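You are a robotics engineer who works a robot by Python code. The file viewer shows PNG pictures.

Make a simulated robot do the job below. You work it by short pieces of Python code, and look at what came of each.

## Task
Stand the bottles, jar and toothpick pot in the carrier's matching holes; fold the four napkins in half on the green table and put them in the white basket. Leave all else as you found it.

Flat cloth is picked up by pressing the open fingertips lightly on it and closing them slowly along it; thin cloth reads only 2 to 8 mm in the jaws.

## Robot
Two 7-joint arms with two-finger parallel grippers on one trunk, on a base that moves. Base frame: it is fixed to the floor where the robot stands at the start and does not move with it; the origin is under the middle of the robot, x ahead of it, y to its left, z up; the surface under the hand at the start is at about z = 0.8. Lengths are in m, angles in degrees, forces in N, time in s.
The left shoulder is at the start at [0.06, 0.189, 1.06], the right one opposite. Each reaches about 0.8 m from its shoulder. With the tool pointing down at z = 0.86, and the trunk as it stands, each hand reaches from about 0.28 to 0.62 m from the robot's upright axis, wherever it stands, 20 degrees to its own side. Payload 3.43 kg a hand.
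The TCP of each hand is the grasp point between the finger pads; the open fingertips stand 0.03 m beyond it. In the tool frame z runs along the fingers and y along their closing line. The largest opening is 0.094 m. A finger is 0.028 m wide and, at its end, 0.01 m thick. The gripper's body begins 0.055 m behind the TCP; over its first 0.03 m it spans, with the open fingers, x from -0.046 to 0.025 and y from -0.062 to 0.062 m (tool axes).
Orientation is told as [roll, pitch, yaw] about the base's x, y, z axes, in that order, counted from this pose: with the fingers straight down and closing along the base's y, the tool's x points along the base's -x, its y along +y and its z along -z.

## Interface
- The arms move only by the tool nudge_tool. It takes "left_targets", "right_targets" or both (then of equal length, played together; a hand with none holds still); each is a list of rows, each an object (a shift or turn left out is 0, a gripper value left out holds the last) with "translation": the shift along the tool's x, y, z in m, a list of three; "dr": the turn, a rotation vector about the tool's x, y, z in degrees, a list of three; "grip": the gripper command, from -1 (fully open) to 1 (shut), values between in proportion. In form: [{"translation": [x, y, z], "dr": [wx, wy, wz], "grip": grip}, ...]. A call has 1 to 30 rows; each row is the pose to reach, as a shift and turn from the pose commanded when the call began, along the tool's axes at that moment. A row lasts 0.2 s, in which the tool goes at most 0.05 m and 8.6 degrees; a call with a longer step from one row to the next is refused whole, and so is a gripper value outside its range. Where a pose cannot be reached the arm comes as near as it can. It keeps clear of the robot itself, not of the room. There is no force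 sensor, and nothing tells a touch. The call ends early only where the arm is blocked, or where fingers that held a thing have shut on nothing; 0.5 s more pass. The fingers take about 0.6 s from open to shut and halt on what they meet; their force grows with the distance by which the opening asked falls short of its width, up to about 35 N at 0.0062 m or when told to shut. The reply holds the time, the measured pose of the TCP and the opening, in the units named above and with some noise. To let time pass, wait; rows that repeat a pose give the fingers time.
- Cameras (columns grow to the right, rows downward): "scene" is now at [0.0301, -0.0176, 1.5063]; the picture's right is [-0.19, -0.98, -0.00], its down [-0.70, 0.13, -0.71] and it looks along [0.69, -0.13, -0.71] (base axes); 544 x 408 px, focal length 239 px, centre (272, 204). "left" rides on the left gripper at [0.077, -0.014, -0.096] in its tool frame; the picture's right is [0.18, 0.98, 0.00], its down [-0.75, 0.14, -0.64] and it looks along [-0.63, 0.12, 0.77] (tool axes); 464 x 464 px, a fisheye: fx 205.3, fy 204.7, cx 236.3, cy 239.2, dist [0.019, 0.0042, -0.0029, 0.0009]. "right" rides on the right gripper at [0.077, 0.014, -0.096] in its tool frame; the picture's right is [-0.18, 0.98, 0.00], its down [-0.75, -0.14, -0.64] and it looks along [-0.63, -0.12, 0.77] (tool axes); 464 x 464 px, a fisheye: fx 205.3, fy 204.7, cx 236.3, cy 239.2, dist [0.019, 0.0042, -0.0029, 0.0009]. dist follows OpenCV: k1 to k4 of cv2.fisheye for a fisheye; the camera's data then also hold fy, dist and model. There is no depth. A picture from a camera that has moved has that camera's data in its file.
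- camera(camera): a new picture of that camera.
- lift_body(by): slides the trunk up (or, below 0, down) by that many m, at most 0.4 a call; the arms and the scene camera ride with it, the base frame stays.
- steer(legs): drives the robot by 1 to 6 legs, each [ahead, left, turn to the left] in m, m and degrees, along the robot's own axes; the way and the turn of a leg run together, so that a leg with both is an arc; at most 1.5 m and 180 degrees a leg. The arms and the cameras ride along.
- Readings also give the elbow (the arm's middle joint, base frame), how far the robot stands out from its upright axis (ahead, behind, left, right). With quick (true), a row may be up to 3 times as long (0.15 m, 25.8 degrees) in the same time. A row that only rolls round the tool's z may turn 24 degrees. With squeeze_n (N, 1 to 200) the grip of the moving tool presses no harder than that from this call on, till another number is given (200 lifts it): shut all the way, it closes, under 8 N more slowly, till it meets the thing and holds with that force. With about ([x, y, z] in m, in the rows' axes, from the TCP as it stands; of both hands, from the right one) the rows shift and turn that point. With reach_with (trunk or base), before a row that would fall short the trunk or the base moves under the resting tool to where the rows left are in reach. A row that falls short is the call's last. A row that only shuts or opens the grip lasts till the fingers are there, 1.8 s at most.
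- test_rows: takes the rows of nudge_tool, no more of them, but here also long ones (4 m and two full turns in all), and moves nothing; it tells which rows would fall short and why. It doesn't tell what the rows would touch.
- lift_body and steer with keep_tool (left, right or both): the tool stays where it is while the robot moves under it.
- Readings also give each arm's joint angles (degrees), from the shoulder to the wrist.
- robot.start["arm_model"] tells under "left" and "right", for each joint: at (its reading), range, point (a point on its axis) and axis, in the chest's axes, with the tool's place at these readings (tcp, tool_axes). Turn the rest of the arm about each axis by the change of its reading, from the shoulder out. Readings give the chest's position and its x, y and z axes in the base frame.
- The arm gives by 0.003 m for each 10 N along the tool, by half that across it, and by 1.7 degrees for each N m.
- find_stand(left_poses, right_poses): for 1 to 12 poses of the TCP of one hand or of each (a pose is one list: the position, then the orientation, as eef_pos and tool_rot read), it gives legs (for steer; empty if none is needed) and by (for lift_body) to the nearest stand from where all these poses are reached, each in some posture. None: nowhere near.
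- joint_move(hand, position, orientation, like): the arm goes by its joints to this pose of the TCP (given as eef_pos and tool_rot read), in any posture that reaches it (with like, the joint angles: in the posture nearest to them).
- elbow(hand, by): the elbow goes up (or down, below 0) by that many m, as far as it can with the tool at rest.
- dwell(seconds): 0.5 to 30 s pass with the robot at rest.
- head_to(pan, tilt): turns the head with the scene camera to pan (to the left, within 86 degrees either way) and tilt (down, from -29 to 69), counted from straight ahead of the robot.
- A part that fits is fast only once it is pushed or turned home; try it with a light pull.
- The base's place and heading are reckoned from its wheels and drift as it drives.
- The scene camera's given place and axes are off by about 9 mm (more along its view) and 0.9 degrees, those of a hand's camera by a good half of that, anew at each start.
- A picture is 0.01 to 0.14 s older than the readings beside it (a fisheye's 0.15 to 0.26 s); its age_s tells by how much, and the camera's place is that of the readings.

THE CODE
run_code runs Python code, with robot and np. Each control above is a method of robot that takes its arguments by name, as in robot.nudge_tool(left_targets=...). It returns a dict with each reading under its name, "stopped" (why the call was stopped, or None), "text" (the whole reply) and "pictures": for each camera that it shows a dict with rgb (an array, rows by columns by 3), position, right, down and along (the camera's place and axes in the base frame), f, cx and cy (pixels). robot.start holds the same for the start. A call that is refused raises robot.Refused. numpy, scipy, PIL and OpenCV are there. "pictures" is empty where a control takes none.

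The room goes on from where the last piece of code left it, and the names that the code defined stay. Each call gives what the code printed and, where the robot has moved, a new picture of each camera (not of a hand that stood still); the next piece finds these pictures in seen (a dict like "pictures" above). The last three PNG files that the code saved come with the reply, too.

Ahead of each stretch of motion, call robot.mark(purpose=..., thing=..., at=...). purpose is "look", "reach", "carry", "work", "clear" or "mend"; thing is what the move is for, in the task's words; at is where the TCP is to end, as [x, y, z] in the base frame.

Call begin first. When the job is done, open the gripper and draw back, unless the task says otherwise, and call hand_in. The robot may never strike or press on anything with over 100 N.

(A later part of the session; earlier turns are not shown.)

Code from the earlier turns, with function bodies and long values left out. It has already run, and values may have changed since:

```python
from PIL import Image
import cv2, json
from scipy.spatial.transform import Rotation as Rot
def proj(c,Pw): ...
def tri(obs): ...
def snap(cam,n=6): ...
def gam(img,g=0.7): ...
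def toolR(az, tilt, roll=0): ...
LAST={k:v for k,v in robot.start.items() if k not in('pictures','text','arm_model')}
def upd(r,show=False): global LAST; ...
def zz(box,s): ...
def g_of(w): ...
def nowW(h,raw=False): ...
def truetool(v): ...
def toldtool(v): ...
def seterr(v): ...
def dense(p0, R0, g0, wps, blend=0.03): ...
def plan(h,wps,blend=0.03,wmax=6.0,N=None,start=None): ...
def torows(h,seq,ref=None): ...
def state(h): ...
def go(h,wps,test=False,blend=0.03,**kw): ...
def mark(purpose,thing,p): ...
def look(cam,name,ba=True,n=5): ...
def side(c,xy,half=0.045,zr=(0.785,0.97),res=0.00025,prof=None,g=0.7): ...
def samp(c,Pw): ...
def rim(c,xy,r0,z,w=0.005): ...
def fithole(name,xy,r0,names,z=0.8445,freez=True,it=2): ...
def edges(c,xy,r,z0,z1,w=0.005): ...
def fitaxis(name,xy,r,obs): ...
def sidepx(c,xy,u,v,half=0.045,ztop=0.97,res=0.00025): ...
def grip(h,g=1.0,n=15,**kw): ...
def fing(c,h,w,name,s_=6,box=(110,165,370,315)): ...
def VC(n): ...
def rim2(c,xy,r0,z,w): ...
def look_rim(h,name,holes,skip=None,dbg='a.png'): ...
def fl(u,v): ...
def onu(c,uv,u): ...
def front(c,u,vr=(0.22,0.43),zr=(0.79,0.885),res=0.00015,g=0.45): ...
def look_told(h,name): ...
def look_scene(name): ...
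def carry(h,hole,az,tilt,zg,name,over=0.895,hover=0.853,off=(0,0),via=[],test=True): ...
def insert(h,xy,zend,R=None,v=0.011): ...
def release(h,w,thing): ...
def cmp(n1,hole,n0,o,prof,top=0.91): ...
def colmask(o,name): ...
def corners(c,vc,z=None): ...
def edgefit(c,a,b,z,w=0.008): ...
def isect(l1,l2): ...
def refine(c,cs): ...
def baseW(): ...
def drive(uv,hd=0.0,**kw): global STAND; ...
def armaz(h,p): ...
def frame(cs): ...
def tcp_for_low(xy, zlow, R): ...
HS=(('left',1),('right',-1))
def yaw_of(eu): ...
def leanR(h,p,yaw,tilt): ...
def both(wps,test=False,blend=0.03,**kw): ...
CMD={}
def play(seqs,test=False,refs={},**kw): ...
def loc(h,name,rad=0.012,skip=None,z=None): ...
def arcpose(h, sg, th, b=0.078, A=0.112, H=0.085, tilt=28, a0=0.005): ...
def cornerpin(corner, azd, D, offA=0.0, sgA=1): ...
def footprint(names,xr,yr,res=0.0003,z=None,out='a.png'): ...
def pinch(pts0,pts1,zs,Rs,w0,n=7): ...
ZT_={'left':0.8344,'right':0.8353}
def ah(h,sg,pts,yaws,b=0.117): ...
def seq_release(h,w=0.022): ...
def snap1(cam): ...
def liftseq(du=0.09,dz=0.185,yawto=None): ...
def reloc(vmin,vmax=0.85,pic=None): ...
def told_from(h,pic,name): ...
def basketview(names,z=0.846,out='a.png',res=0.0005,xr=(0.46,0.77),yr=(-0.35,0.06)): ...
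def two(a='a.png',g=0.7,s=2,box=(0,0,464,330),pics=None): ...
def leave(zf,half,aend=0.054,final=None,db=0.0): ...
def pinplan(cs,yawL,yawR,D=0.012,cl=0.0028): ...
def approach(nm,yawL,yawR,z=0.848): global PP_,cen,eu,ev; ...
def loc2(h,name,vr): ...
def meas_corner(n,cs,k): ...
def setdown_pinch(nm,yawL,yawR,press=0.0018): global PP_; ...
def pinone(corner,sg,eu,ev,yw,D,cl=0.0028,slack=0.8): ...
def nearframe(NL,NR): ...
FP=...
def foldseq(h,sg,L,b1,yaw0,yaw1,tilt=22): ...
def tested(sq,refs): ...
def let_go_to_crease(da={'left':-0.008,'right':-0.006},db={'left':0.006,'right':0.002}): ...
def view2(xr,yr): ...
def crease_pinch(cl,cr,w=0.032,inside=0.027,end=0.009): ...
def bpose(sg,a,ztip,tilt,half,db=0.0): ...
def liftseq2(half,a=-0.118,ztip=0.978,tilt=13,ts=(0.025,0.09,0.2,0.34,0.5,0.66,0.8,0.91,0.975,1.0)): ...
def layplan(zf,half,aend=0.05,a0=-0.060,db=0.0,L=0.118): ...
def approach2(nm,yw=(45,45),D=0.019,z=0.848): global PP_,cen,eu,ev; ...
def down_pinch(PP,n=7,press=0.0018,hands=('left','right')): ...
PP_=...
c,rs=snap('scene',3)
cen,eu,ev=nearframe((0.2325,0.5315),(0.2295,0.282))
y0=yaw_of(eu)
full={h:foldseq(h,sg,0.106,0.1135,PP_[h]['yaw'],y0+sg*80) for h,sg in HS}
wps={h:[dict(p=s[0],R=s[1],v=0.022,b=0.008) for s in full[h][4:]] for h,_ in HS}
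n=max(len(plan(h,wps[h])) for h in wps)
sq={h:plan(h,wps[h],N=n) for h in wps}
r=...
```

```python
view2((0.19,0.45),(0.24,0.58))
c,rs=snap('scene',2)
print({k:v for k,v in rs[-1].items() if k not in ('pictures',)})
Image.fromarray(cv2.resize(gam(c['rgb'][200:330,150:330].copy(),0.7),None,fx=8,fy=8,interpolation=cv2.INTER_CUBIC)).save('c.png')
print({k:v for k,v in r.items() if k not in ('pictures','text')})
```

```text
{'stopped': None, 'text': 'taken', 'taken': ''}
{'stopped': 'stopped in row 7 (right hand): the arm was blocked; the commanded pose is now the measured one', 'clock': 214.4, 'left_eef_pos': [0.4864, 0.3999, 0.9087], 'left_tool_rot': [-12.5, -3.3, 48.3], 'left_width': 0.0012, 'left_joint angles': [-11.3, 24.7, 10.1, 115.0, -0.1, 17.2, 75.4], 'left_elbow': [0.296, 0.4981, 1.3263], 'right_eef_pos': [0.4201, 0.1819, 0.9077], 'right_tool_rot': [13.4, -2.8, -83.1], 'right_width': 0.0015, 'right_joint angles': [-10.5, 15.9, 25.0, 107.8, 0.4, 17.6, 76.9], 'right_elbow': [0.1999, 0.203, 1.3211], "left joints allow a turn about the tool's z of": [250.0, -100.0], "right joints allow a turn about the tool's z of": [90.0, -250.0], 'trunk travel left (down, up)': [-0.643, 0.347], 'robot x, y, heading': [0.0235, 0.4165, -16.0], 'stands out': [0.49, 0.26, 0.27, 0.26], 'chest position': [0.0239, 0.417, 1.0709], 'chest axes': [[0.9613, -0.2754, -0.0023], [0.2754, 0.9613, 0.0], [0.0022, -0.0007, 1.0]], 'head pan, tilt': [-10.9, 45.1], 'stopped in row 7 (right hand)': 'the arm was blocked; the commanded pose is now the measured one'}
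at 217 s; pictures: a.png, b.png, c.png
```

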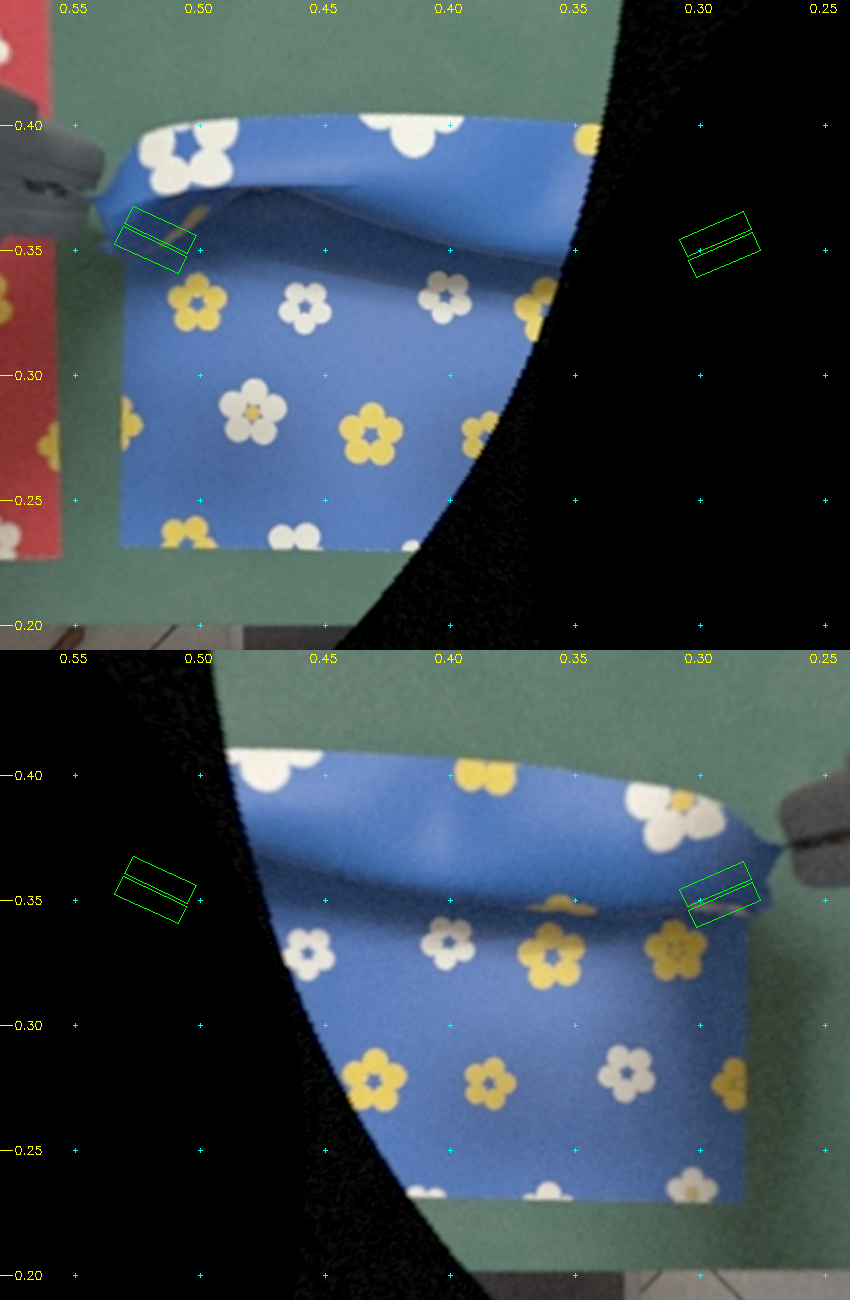

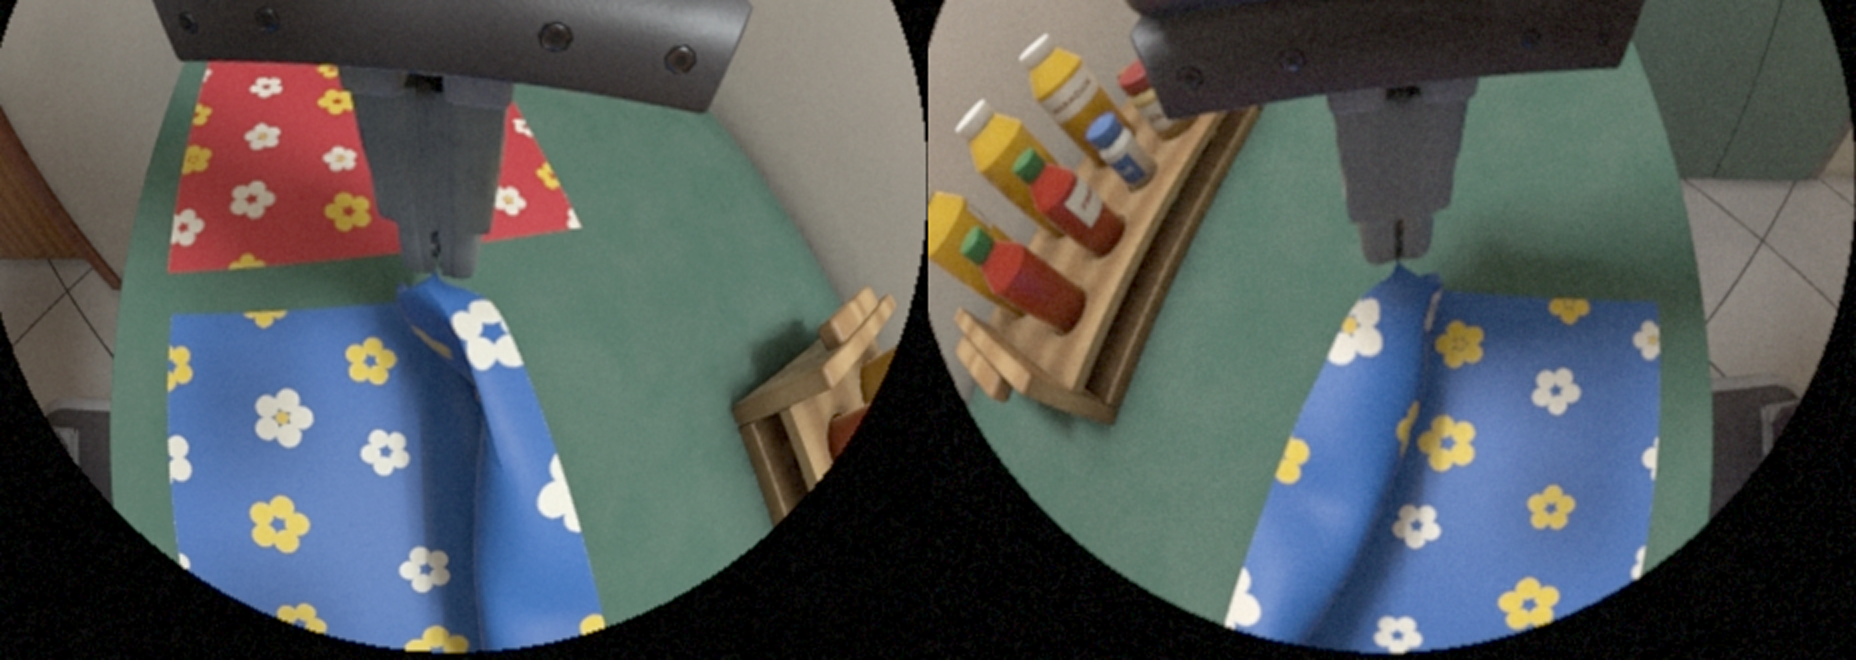

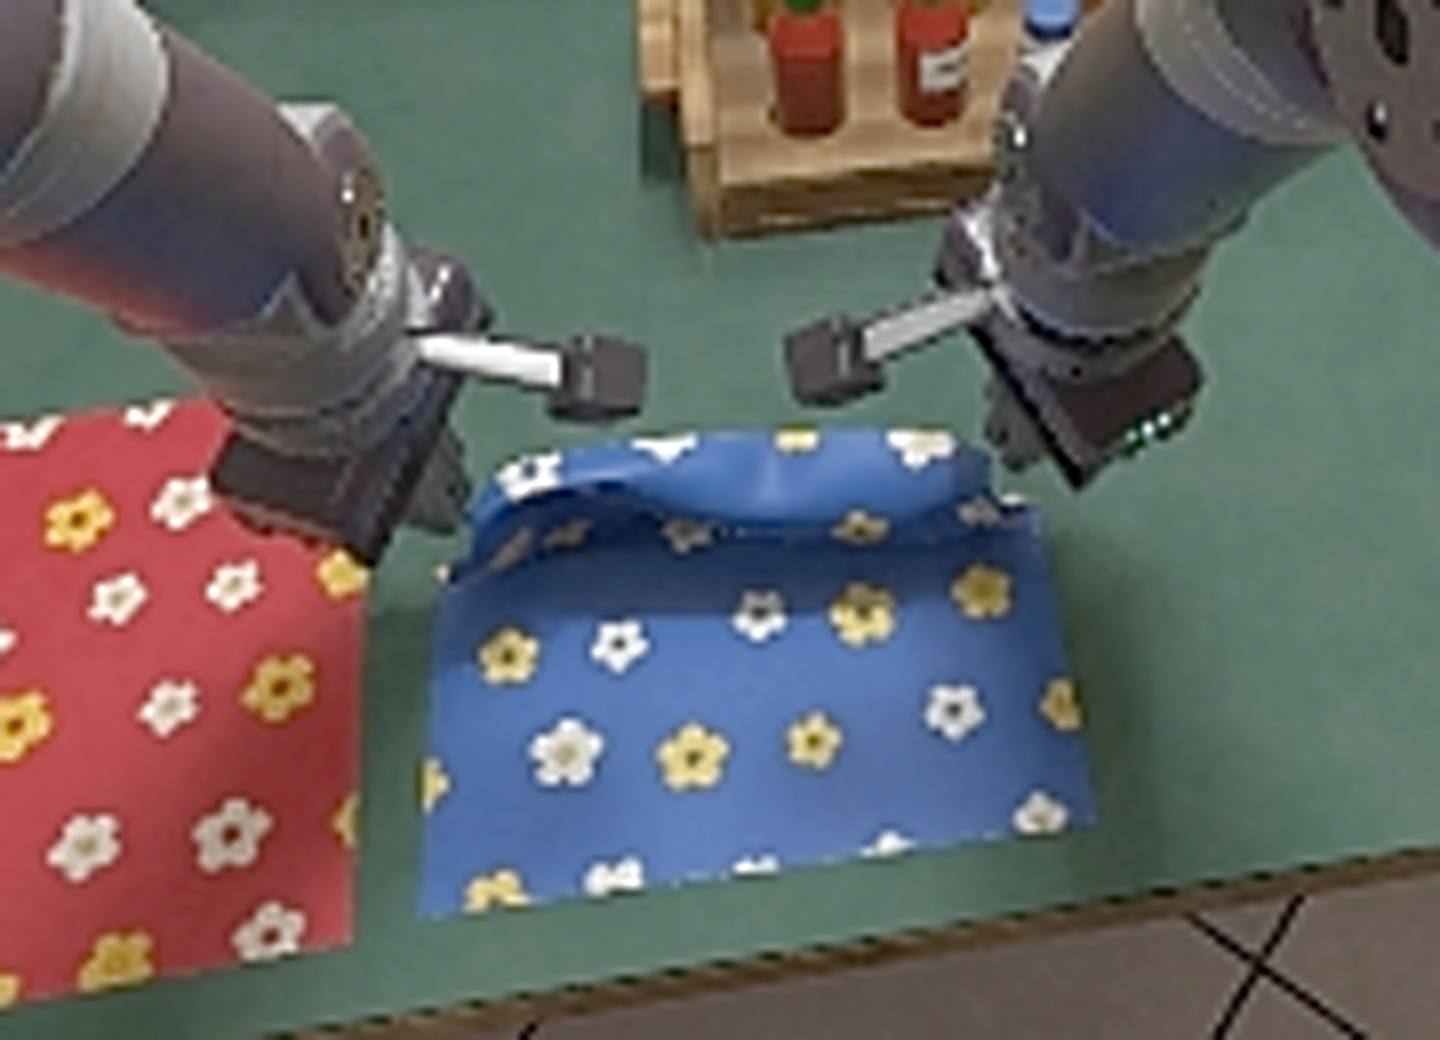

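```python
v=reloc(0.55,pic=c)
pics={h:snap1(h) for h,_ in HS}
K=6
a=cv2.resize(gam(pics['left']['rgb'][110:220,170:290].copy(),0.7),None,fx=K,fy=K,interpolation=cv2.INTER_CUBIC)
b=cv2.resize(gam(pics['right']['rgb'][110:220,170:290].copy(),0.7),None,fx=K,fy=K,interpolation=cv2.INTER_CUBIC)
for im,n,h in ((a,'L','left'),(b,'R','right')):
    p,R=nowW(h)
    for x in (0.014,0.0,-0.014):
        uv=(proj(VC(n),(p+R@[x,0,0.03])[None])[0]-[170,110]+.5)*K; cv2.circle(im,tuple(uv.round().astype(int)),3,(0,255,0),-1)
    for k in range(170,290,10): cv2.putText(im,str(k),((k-170)*K,12),0,0.4,(255,255,0))
    for k in range(110,220,10): cv2.putText(im,str(k),(0,(k-110)*K+6),0,0.4,(255,255,0))
Image.fromarray(np.hstack([a,b])).save('a.png')
print([n for n in ('tri','triang','ray','rays','unproj','backproj') if n in globals()])
```

```text
reloc 13 of 13 shift [-0.99 -0.85  0.03] base (array([-0.1009,  0.4033]), np.float64(0.434555027322282))
['tri', 'ray']
at 217 s; pictures: a.png
```

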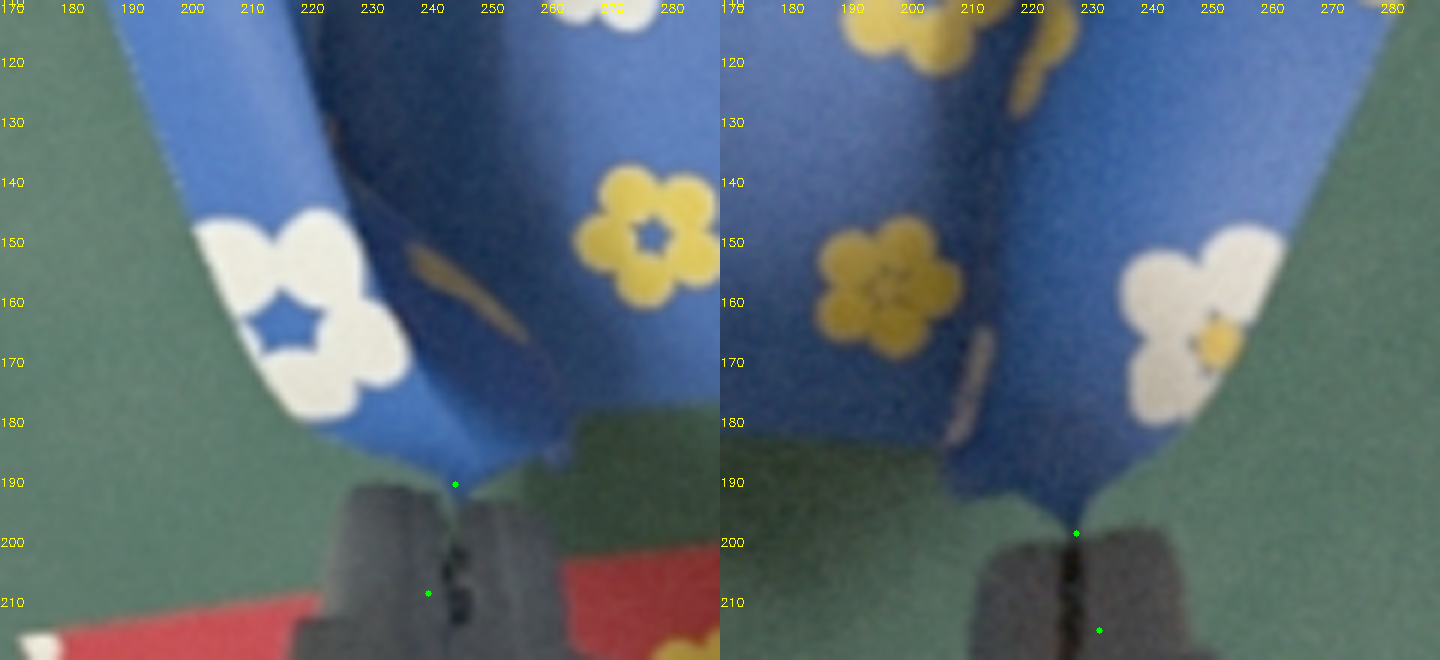

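```python
for n,h,uv,us in (('L','left',(215.3,163),(215.8,258.3)),('R','right',(251,167),(265.1,254.6))):
    P3,e=tri([(VC(n),uv),(VC('S'),us)]); p,R=nowW(h)
    print(h,P3.round(4),e,[ (x,round(float(np.linalg.norm(P3-(p+R@[x,0,0.03]))),4)) for x in (0.014,0.007,0.0)], (p+R@[0.014,0,0.03]).round(4))
```

```text
left [0.3542 0.4783 0.8946] [0.5, 0.1] [(0.014, 0.0319), (0.007, 0.0367), (0.0, 0.0421)] [0.3472 0.5047 0.8781]
right [0.3578 0.3283 0.8743] [0.7, 0.2] [(0.014, 0.0269), (0.007, 0.0318), (0.0, 0.0374)] [0.3459 0.3045 0.8778]
at 217 s; pictures: none, as the robot has not moved
```

```python
cen,eu,ev=nearframe((0.232,0.5315),(0.230,0.282)); y0=yaw_of(eu)
B={'left':0.1235,'right':0.117}
def fpose(h,sg,a,b,ztip,yaw,tilt):
    xy=cen+a*eu+sg*b*ev; R=leanR(h,xy,y0+sg*yaw,tilt); return np.r_[xy,ztip]-R[:,2]*0.03,R
wps={h:[dict(zip(('p','R'),fpose(h,sg,-0.012,B[h],0.902,70,13)),v=0.01)] for h,sg in HS}
sq={h:plan(h,wps[h],N=4) for h in wps}
if tested(sq,{}):
    mark('mend','blue napkin',sq['left'][-1][0])
    r=play(sq)
    print(LAST['left_width'],LAST['right_width'])
    pics={h:snap1(h) for h,_ in HS}; two('b.png',pics=pics)
    c=snap1('scene'); Image.fromarray(cv2.resize(gam(c['rgb'][200:330,150:330].copy(),0.7),None,fx=6,fy=6,interpolation=cv2.INTER_CUBIC)).save('c.png')
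```

```text
every row is in reach
left W [0.3379 0.5309 0.932 ] tilt 13.4 az -9.5 w 0.0012 q [-9.7, 20.3, 9.3, 117.5, 0.2, 19.5, 78.5] zc 1.0707
right W [0.3353 0.2874 0.9318] tilt 13.3 az 9.9 w 0.0015 q [-10.4, 12.3, 23.4, 109.6, -0.5, 21.4, 81.8] zc 1.0707
left off cmd mm [-0.4  0.5  0.8]
right off cmd mm [-1.1 -0.2  0.5]
0.0012 0.0015
at 218 s; pictures: scene, right, left, b.png, c.png
```

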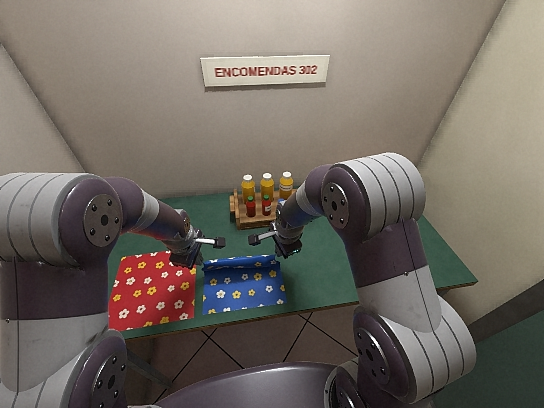

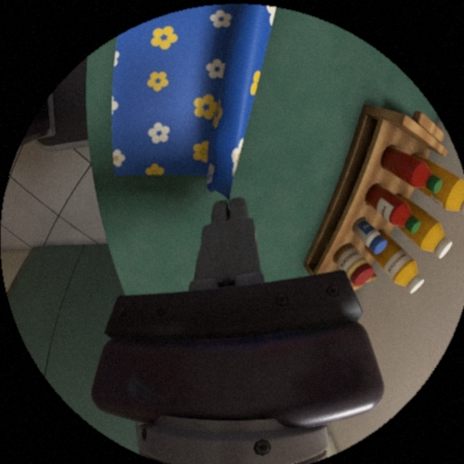

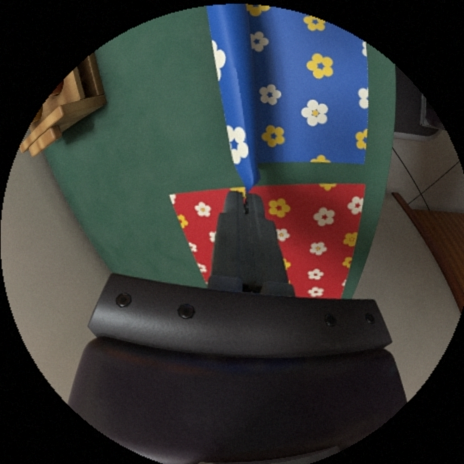

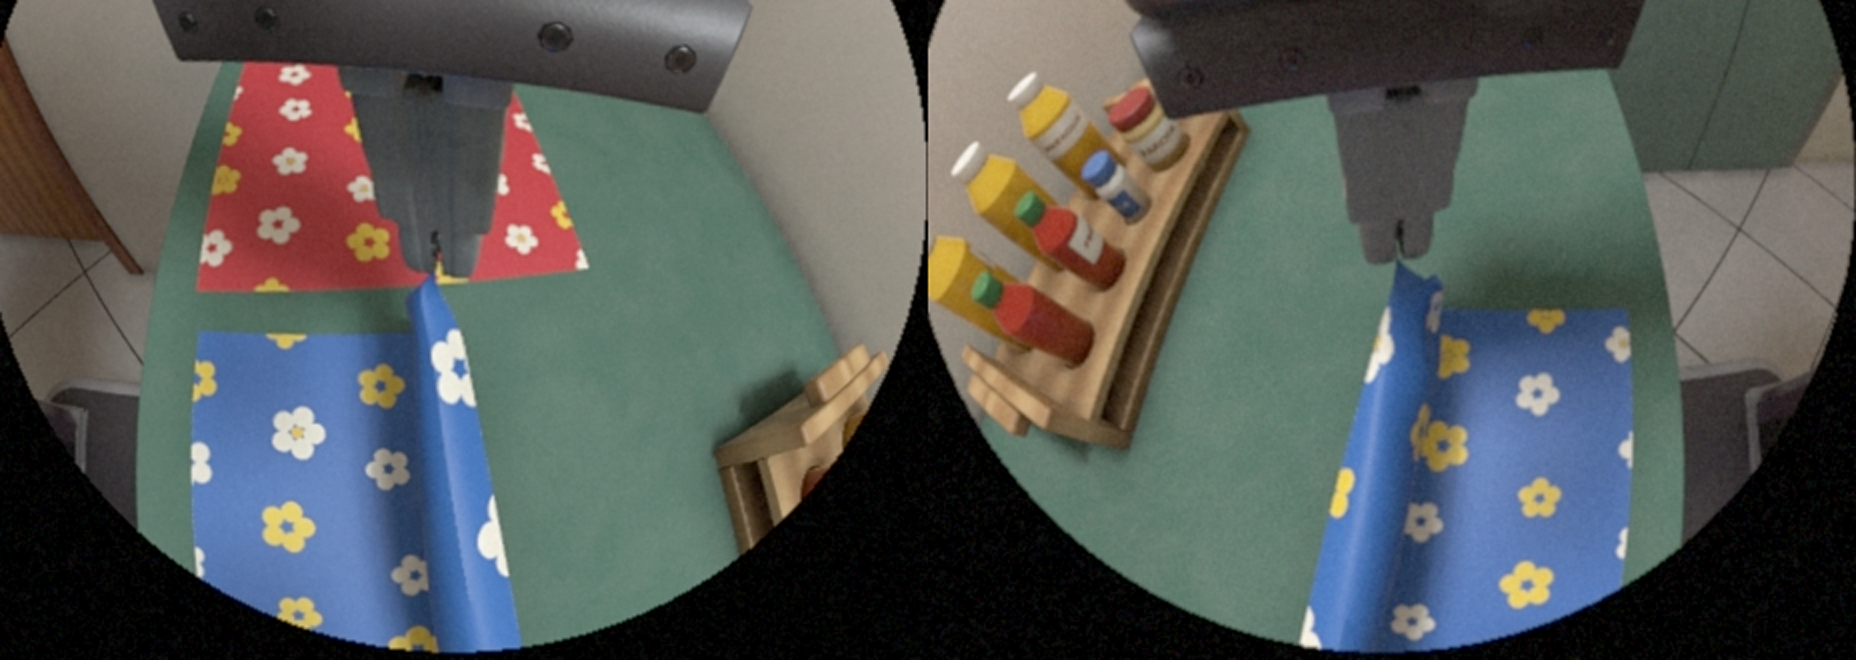

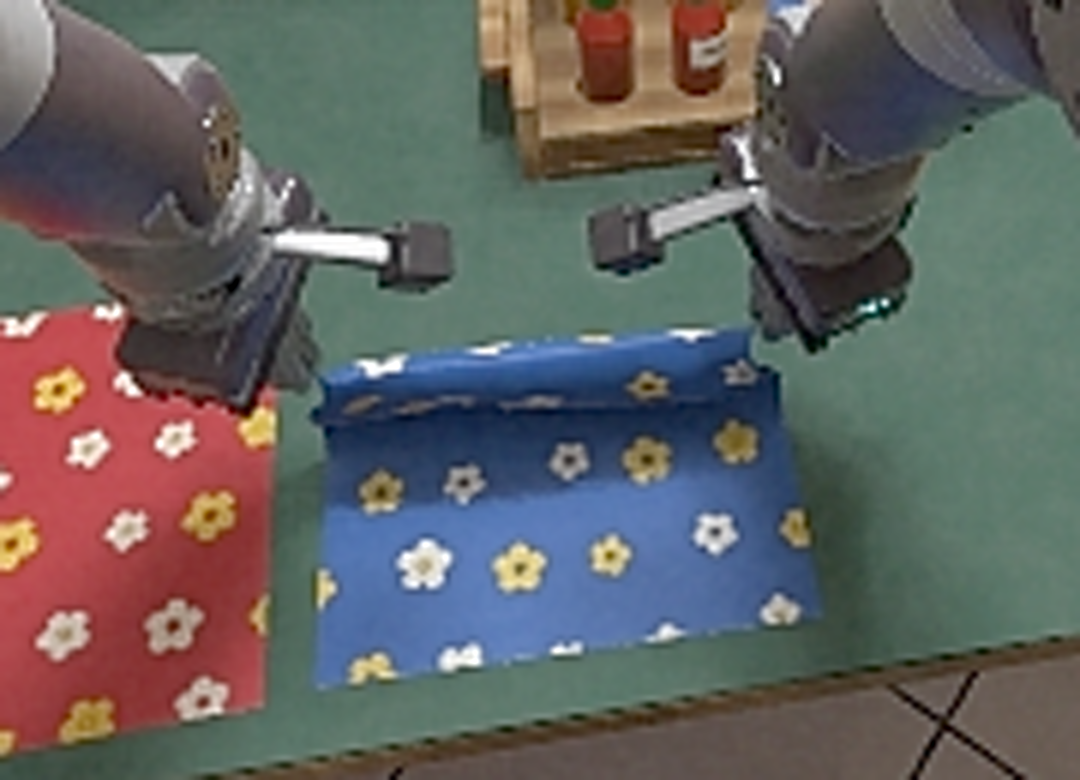

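```python
B={'left':0.125,'right':0.1185}
rows=[(-0.023,0.088,71,14.5),(-0.045,0.065,73.5,16.5),(-0.068,0.041,76,18.5),(-0.086,0.024,78,20.5),(-0.098,0.0135,79.5,21.5),(-0.104,0.009,80,22)]
sq={h:[(*fpose(h,sg,a,B[h],ZT_[h]-0.03+z,yw,t),1.0) for a,z,yw,t in rows] for h,sg in HS}
if tested(sq,CMD):
    mark('work','blue napkin',sq['left'][-1][0])
    r=play(sq,refs=dict(CMD))
    print(LAST['left_width'],LAST['right_width'])
    view2((0.19,0.42),(0.24,0.58))
    c=snap1('scene'); Image.fromarray(cv2.resize(gam(c['rgb'][220:350,150:330].copy(),0.7),None,fx=6,fy=6,interpolation=cv2.INTER_CUBIC)).save('c.png')
```

```text
every row is in reach
left W [0.242  0.534  0.8418] tilt 21.8 az -11.3 w 0.0012 q [-12.2, 18.8, 28.0, 135.1, 0.1, -23.8, 90.9] zc 1.0708
right W [0.2393 0.285  0.8422] tilt 22.1 az 13.4 w 0.0015 q [-13.6, 7.4, 43.7, 126.3, 0.5, -19.5, 93.9] zc 1.0708
left off cmd mm [-0.   0.2  0.6]
right off cmd mm [-0.9 -0.3  0.1]
0.0012 0.0015
at 220 s; pictures: scene, right, left, a.png, b.png, c.png
```

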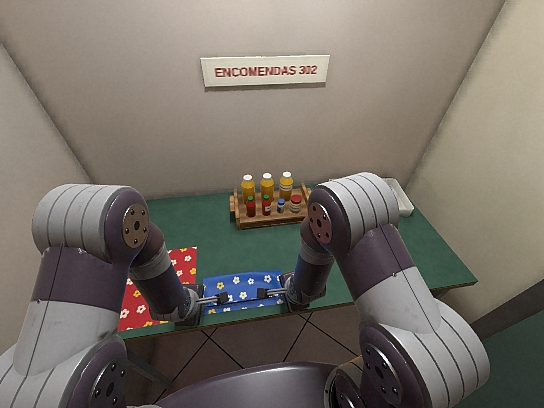

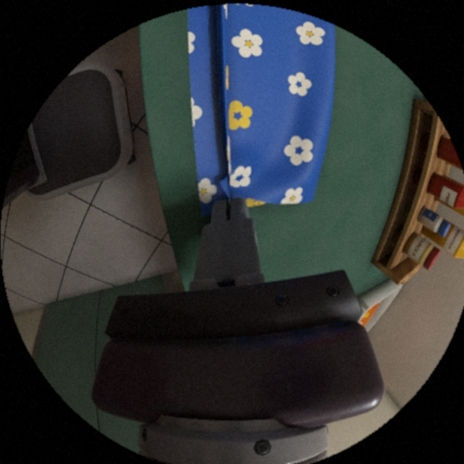

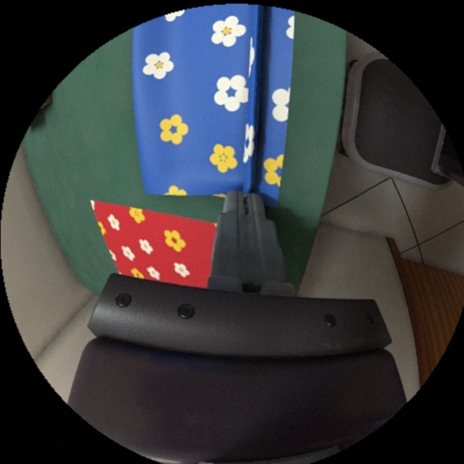

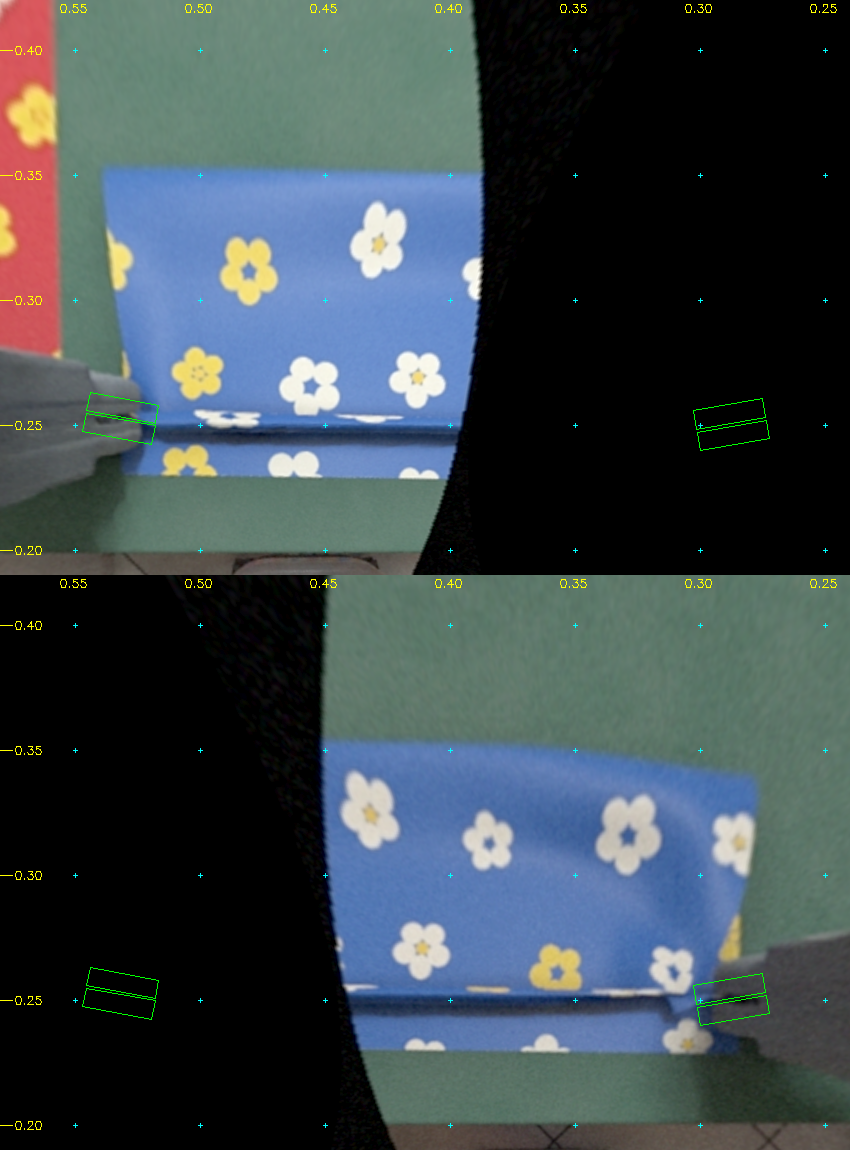

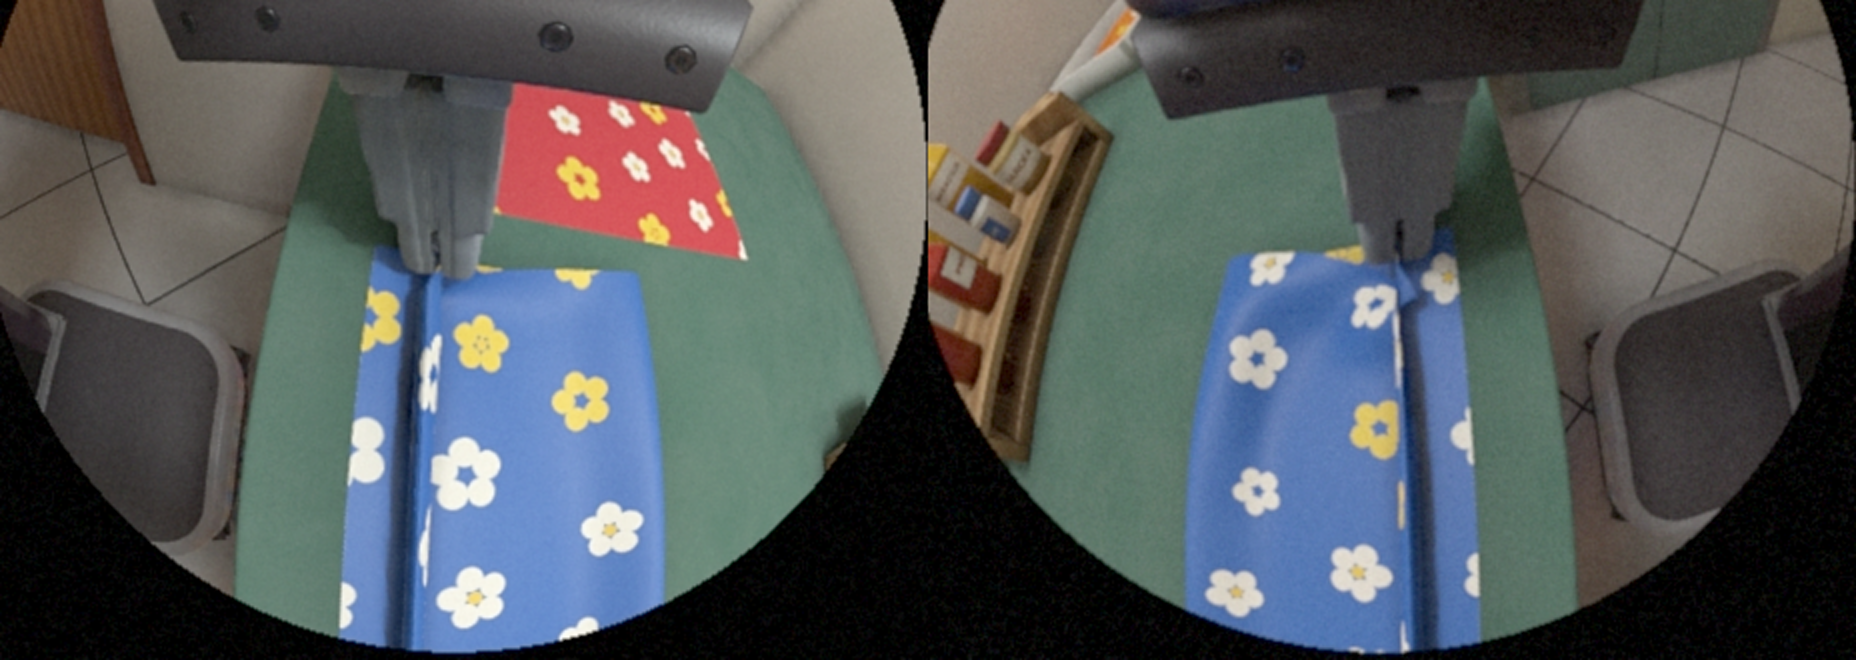

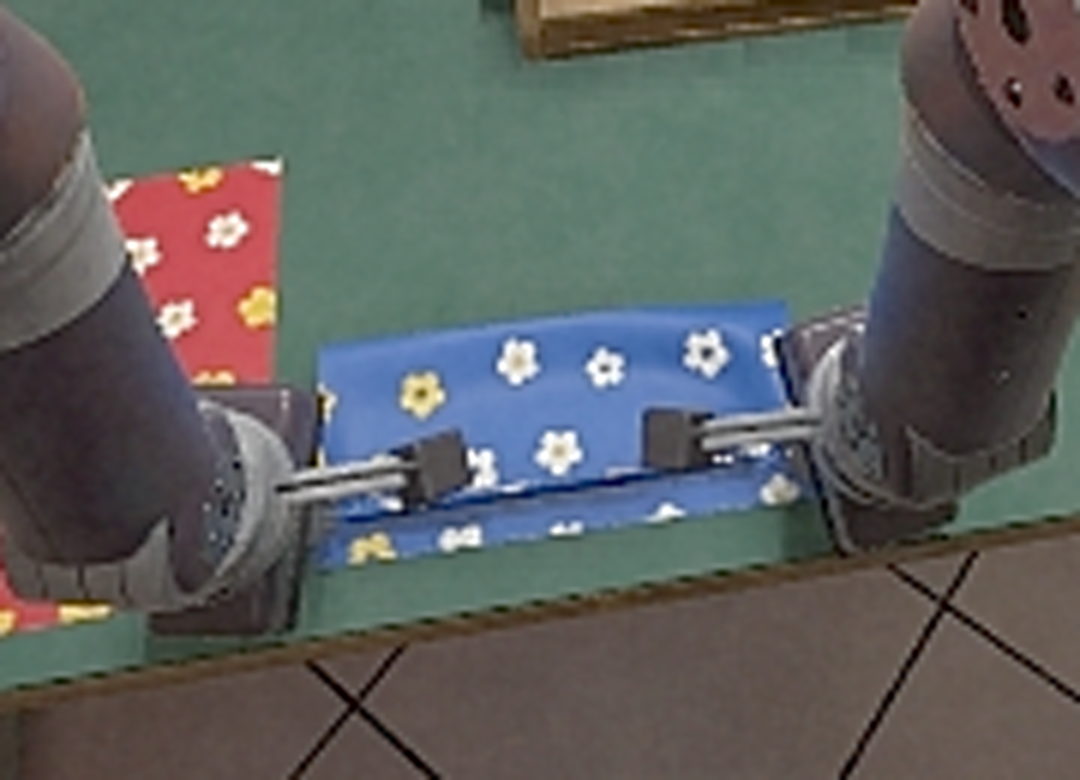

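```python
def let_go2(tgs,da=-0.002,db=0.002,w=0.039,yaws=(90,90)):
    sq={}; y0=yaw_of(eu)
    for (h,sg),yw in zip(HS,yaws):
        p,R=CMD[h]; d=np.r_[da*eu+sg*db*ev,0]
        s=[(p+d+[0,0,0.001],R,g_of(0.018)),(p+1.5*d+[0,0,0.003],R,g_of(0.018)),(p+2*d+[0,0,0.012],R,g_of(0.018)),(p+2*d+[0,0,0.028],R,g_of(0.018))]
        s+=plan(h,[dict(p=s[-1][0]+np.r_[0.03*eu,0.014],R=leanR(h,p,y0+sg*(yw+80)/2,12),v=0.025,b=0.015),dict(p=tgs[h],R=toolR(y0+sg*yw,0),g=g_of(w),v=0.03)],N=7,start=s[-1]); sq[h]=s
    assert tested(sq,CMD)
    return play(sq,refs=dict(CMD))
tgs={'left':np.array([0.333,0.520,0.866]),'right':np.array([0.326,0.292,0.866])}
mark('reach','blue napkin',tgs['left']-[0,0,0.032])
r=let_go2(tgs)
view2((0.19,0.42),(0.24,0.58))
c=snap1('scene'); v=reloc(0.55,pic=c); footprint(['S'],(0.19,0.42),(0.24,0.58),res=0.0004,out='c.png')
```

```text
every row is in reach
left W [0.3322 0.5207 0.8665] tilt 0.3 az 40.4 w 0.039 q [-11.5, 35.9, 6.8, 109.7, -0.5, 27.4, 101.1] zc 1.0748
right W [0.3251 0.2915 0.8669] tilt 0.3 az -9.2 w 0.0396 q [-11.3, 35.6, 5.7, 112.6, -0.1, 25.8, 102.5] zc 1.0748
left off cmd mm [-0.8  0.7  0.5]
right off cmd mm [-0.9 -0.5  0.9]
reloc 10 of 10 shift [-0.23  0.1  -0.01] base (array([-0.1012,  0.4034]), np.float64(0.42263788737426083))
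at 223 s; pictures: scene, right, left, a.png, b.png, c.png
```

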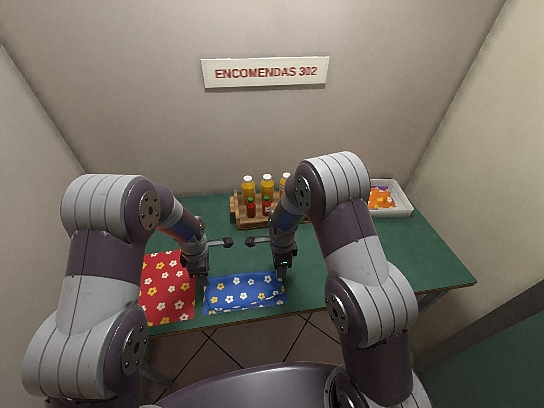

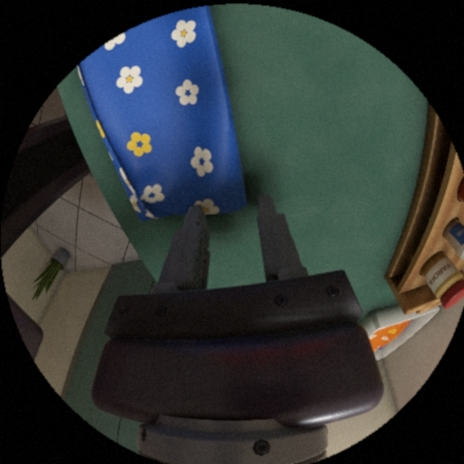

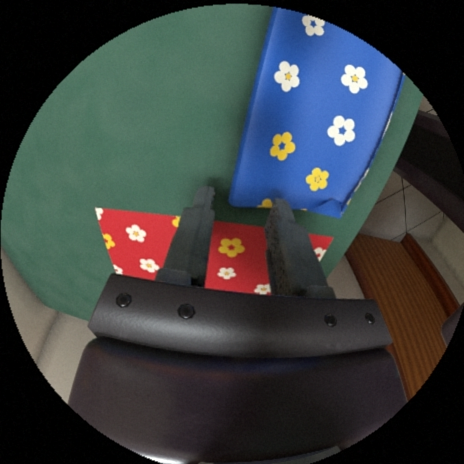

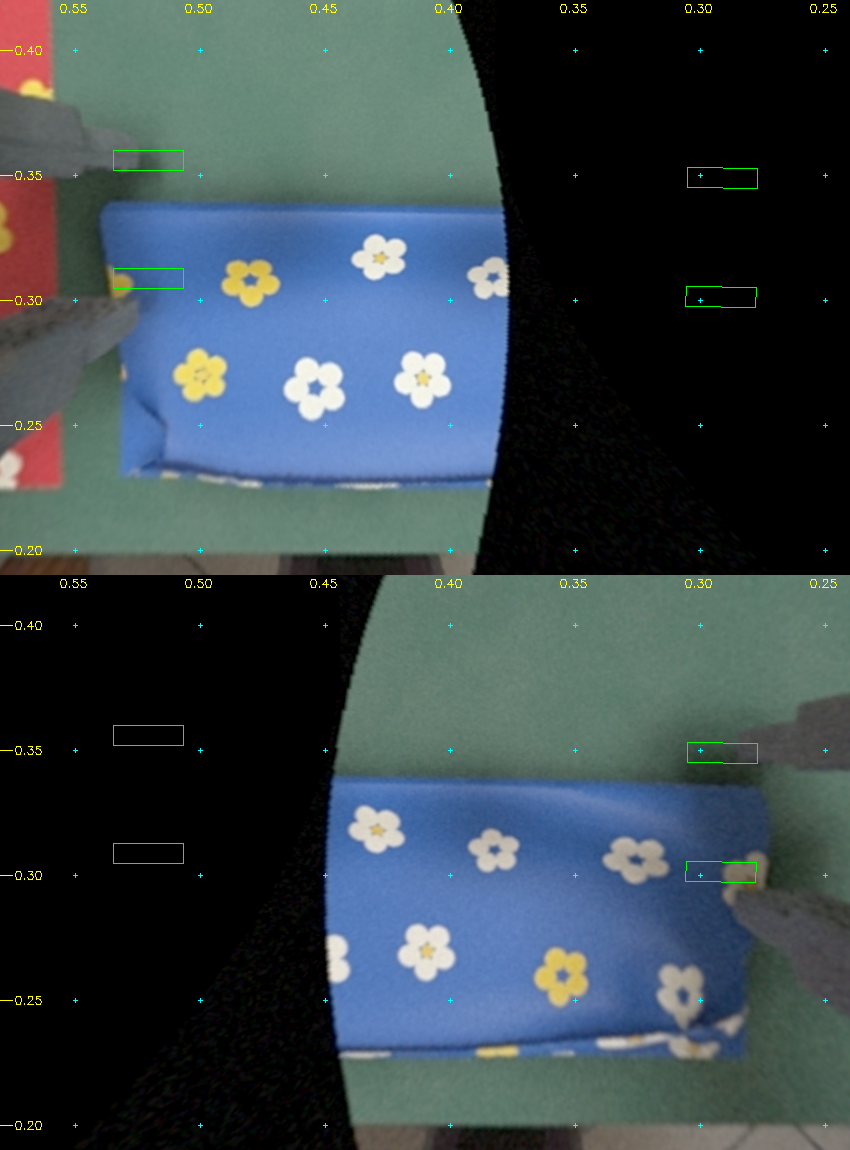

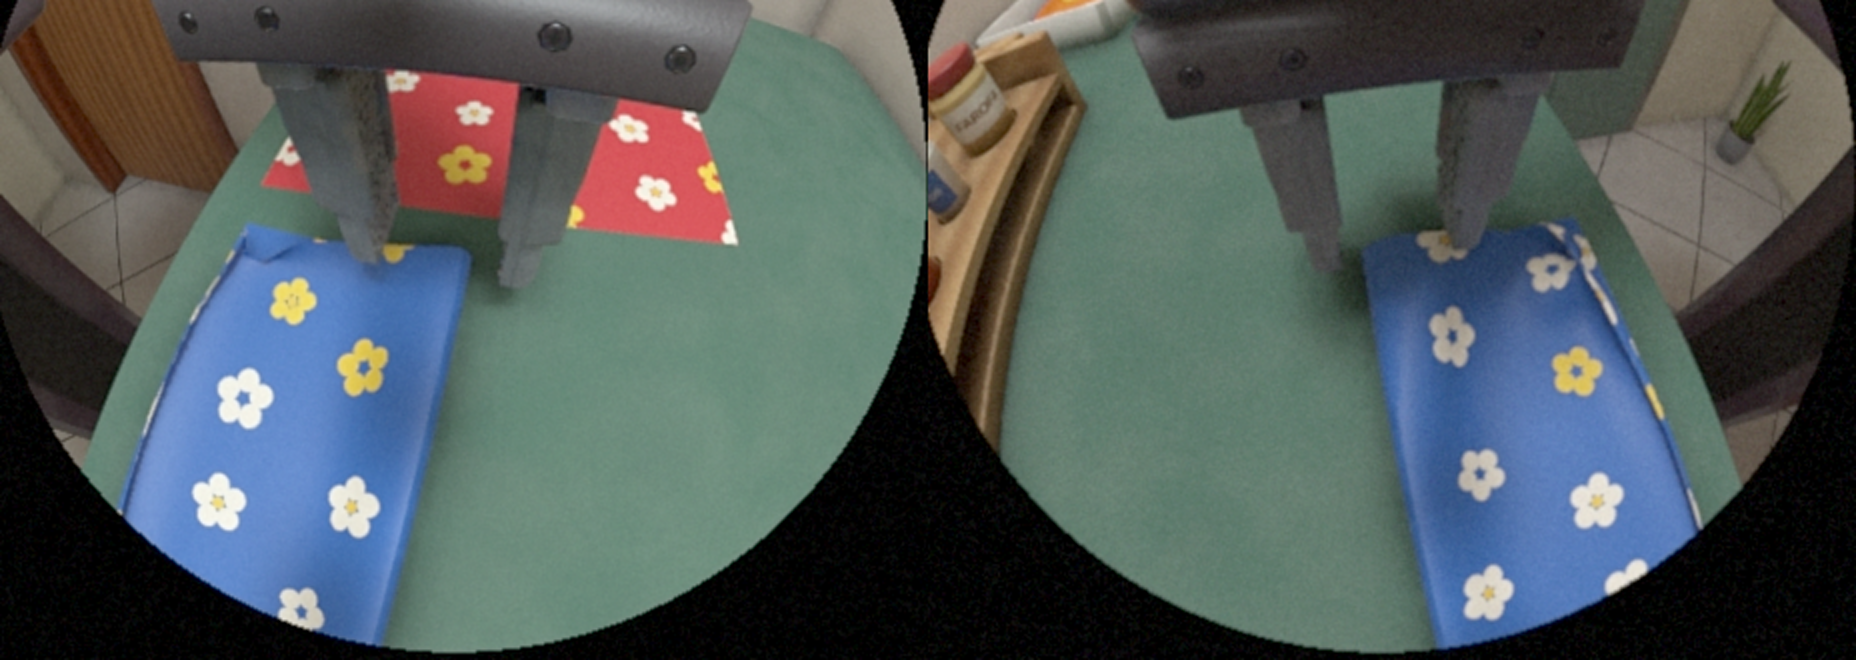

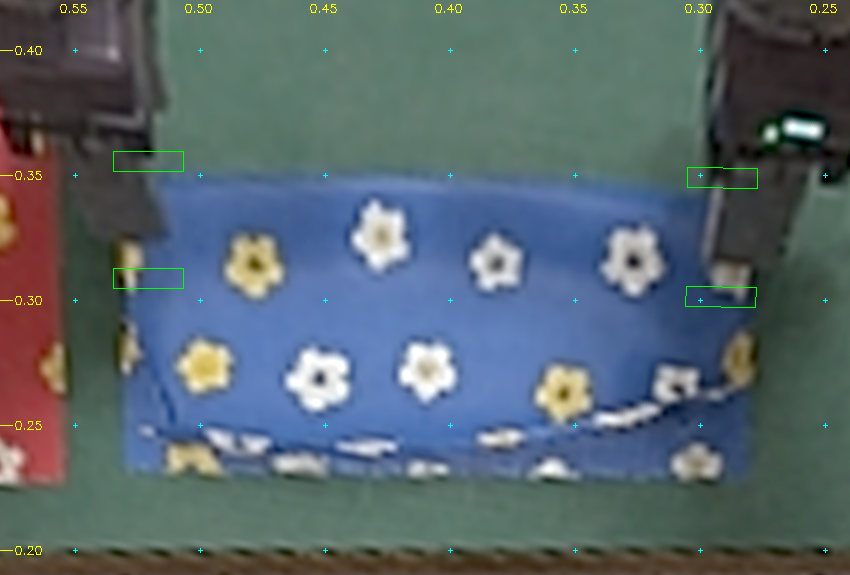

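```python
r=crease_pinch((0.339,0.532),(0.336,0.280),w=0.038,inside=0.031,end=0.011)
print(LAST['left_width'],LAST['right_width'])
view2((0.19,0.42),(0.24,0.58))
```

```text
left W [0.3282 0.5207 0.8342] tilt 0.2 az -130.3 w 0.0018 q [-11.3, 39.5, 9.1, 108.6, 0.6, 22.9, 99.4] zc 1.0748
right W [0.325  0.2915 0.835 ] tilt 0.1 az 90.8 w 0.0018 q [-11.2, 39.8, 7.7, 110.7, 0.2, 21.9, 101.6] zc 1.0748
left off cmd mm [ 0.3 -0.4  1.1]
right off cmd mm [-0.1  0.4  1. ]
0.0018 0.0018
at 228 s; pictures: scene, right, left, a.png, b.png
```

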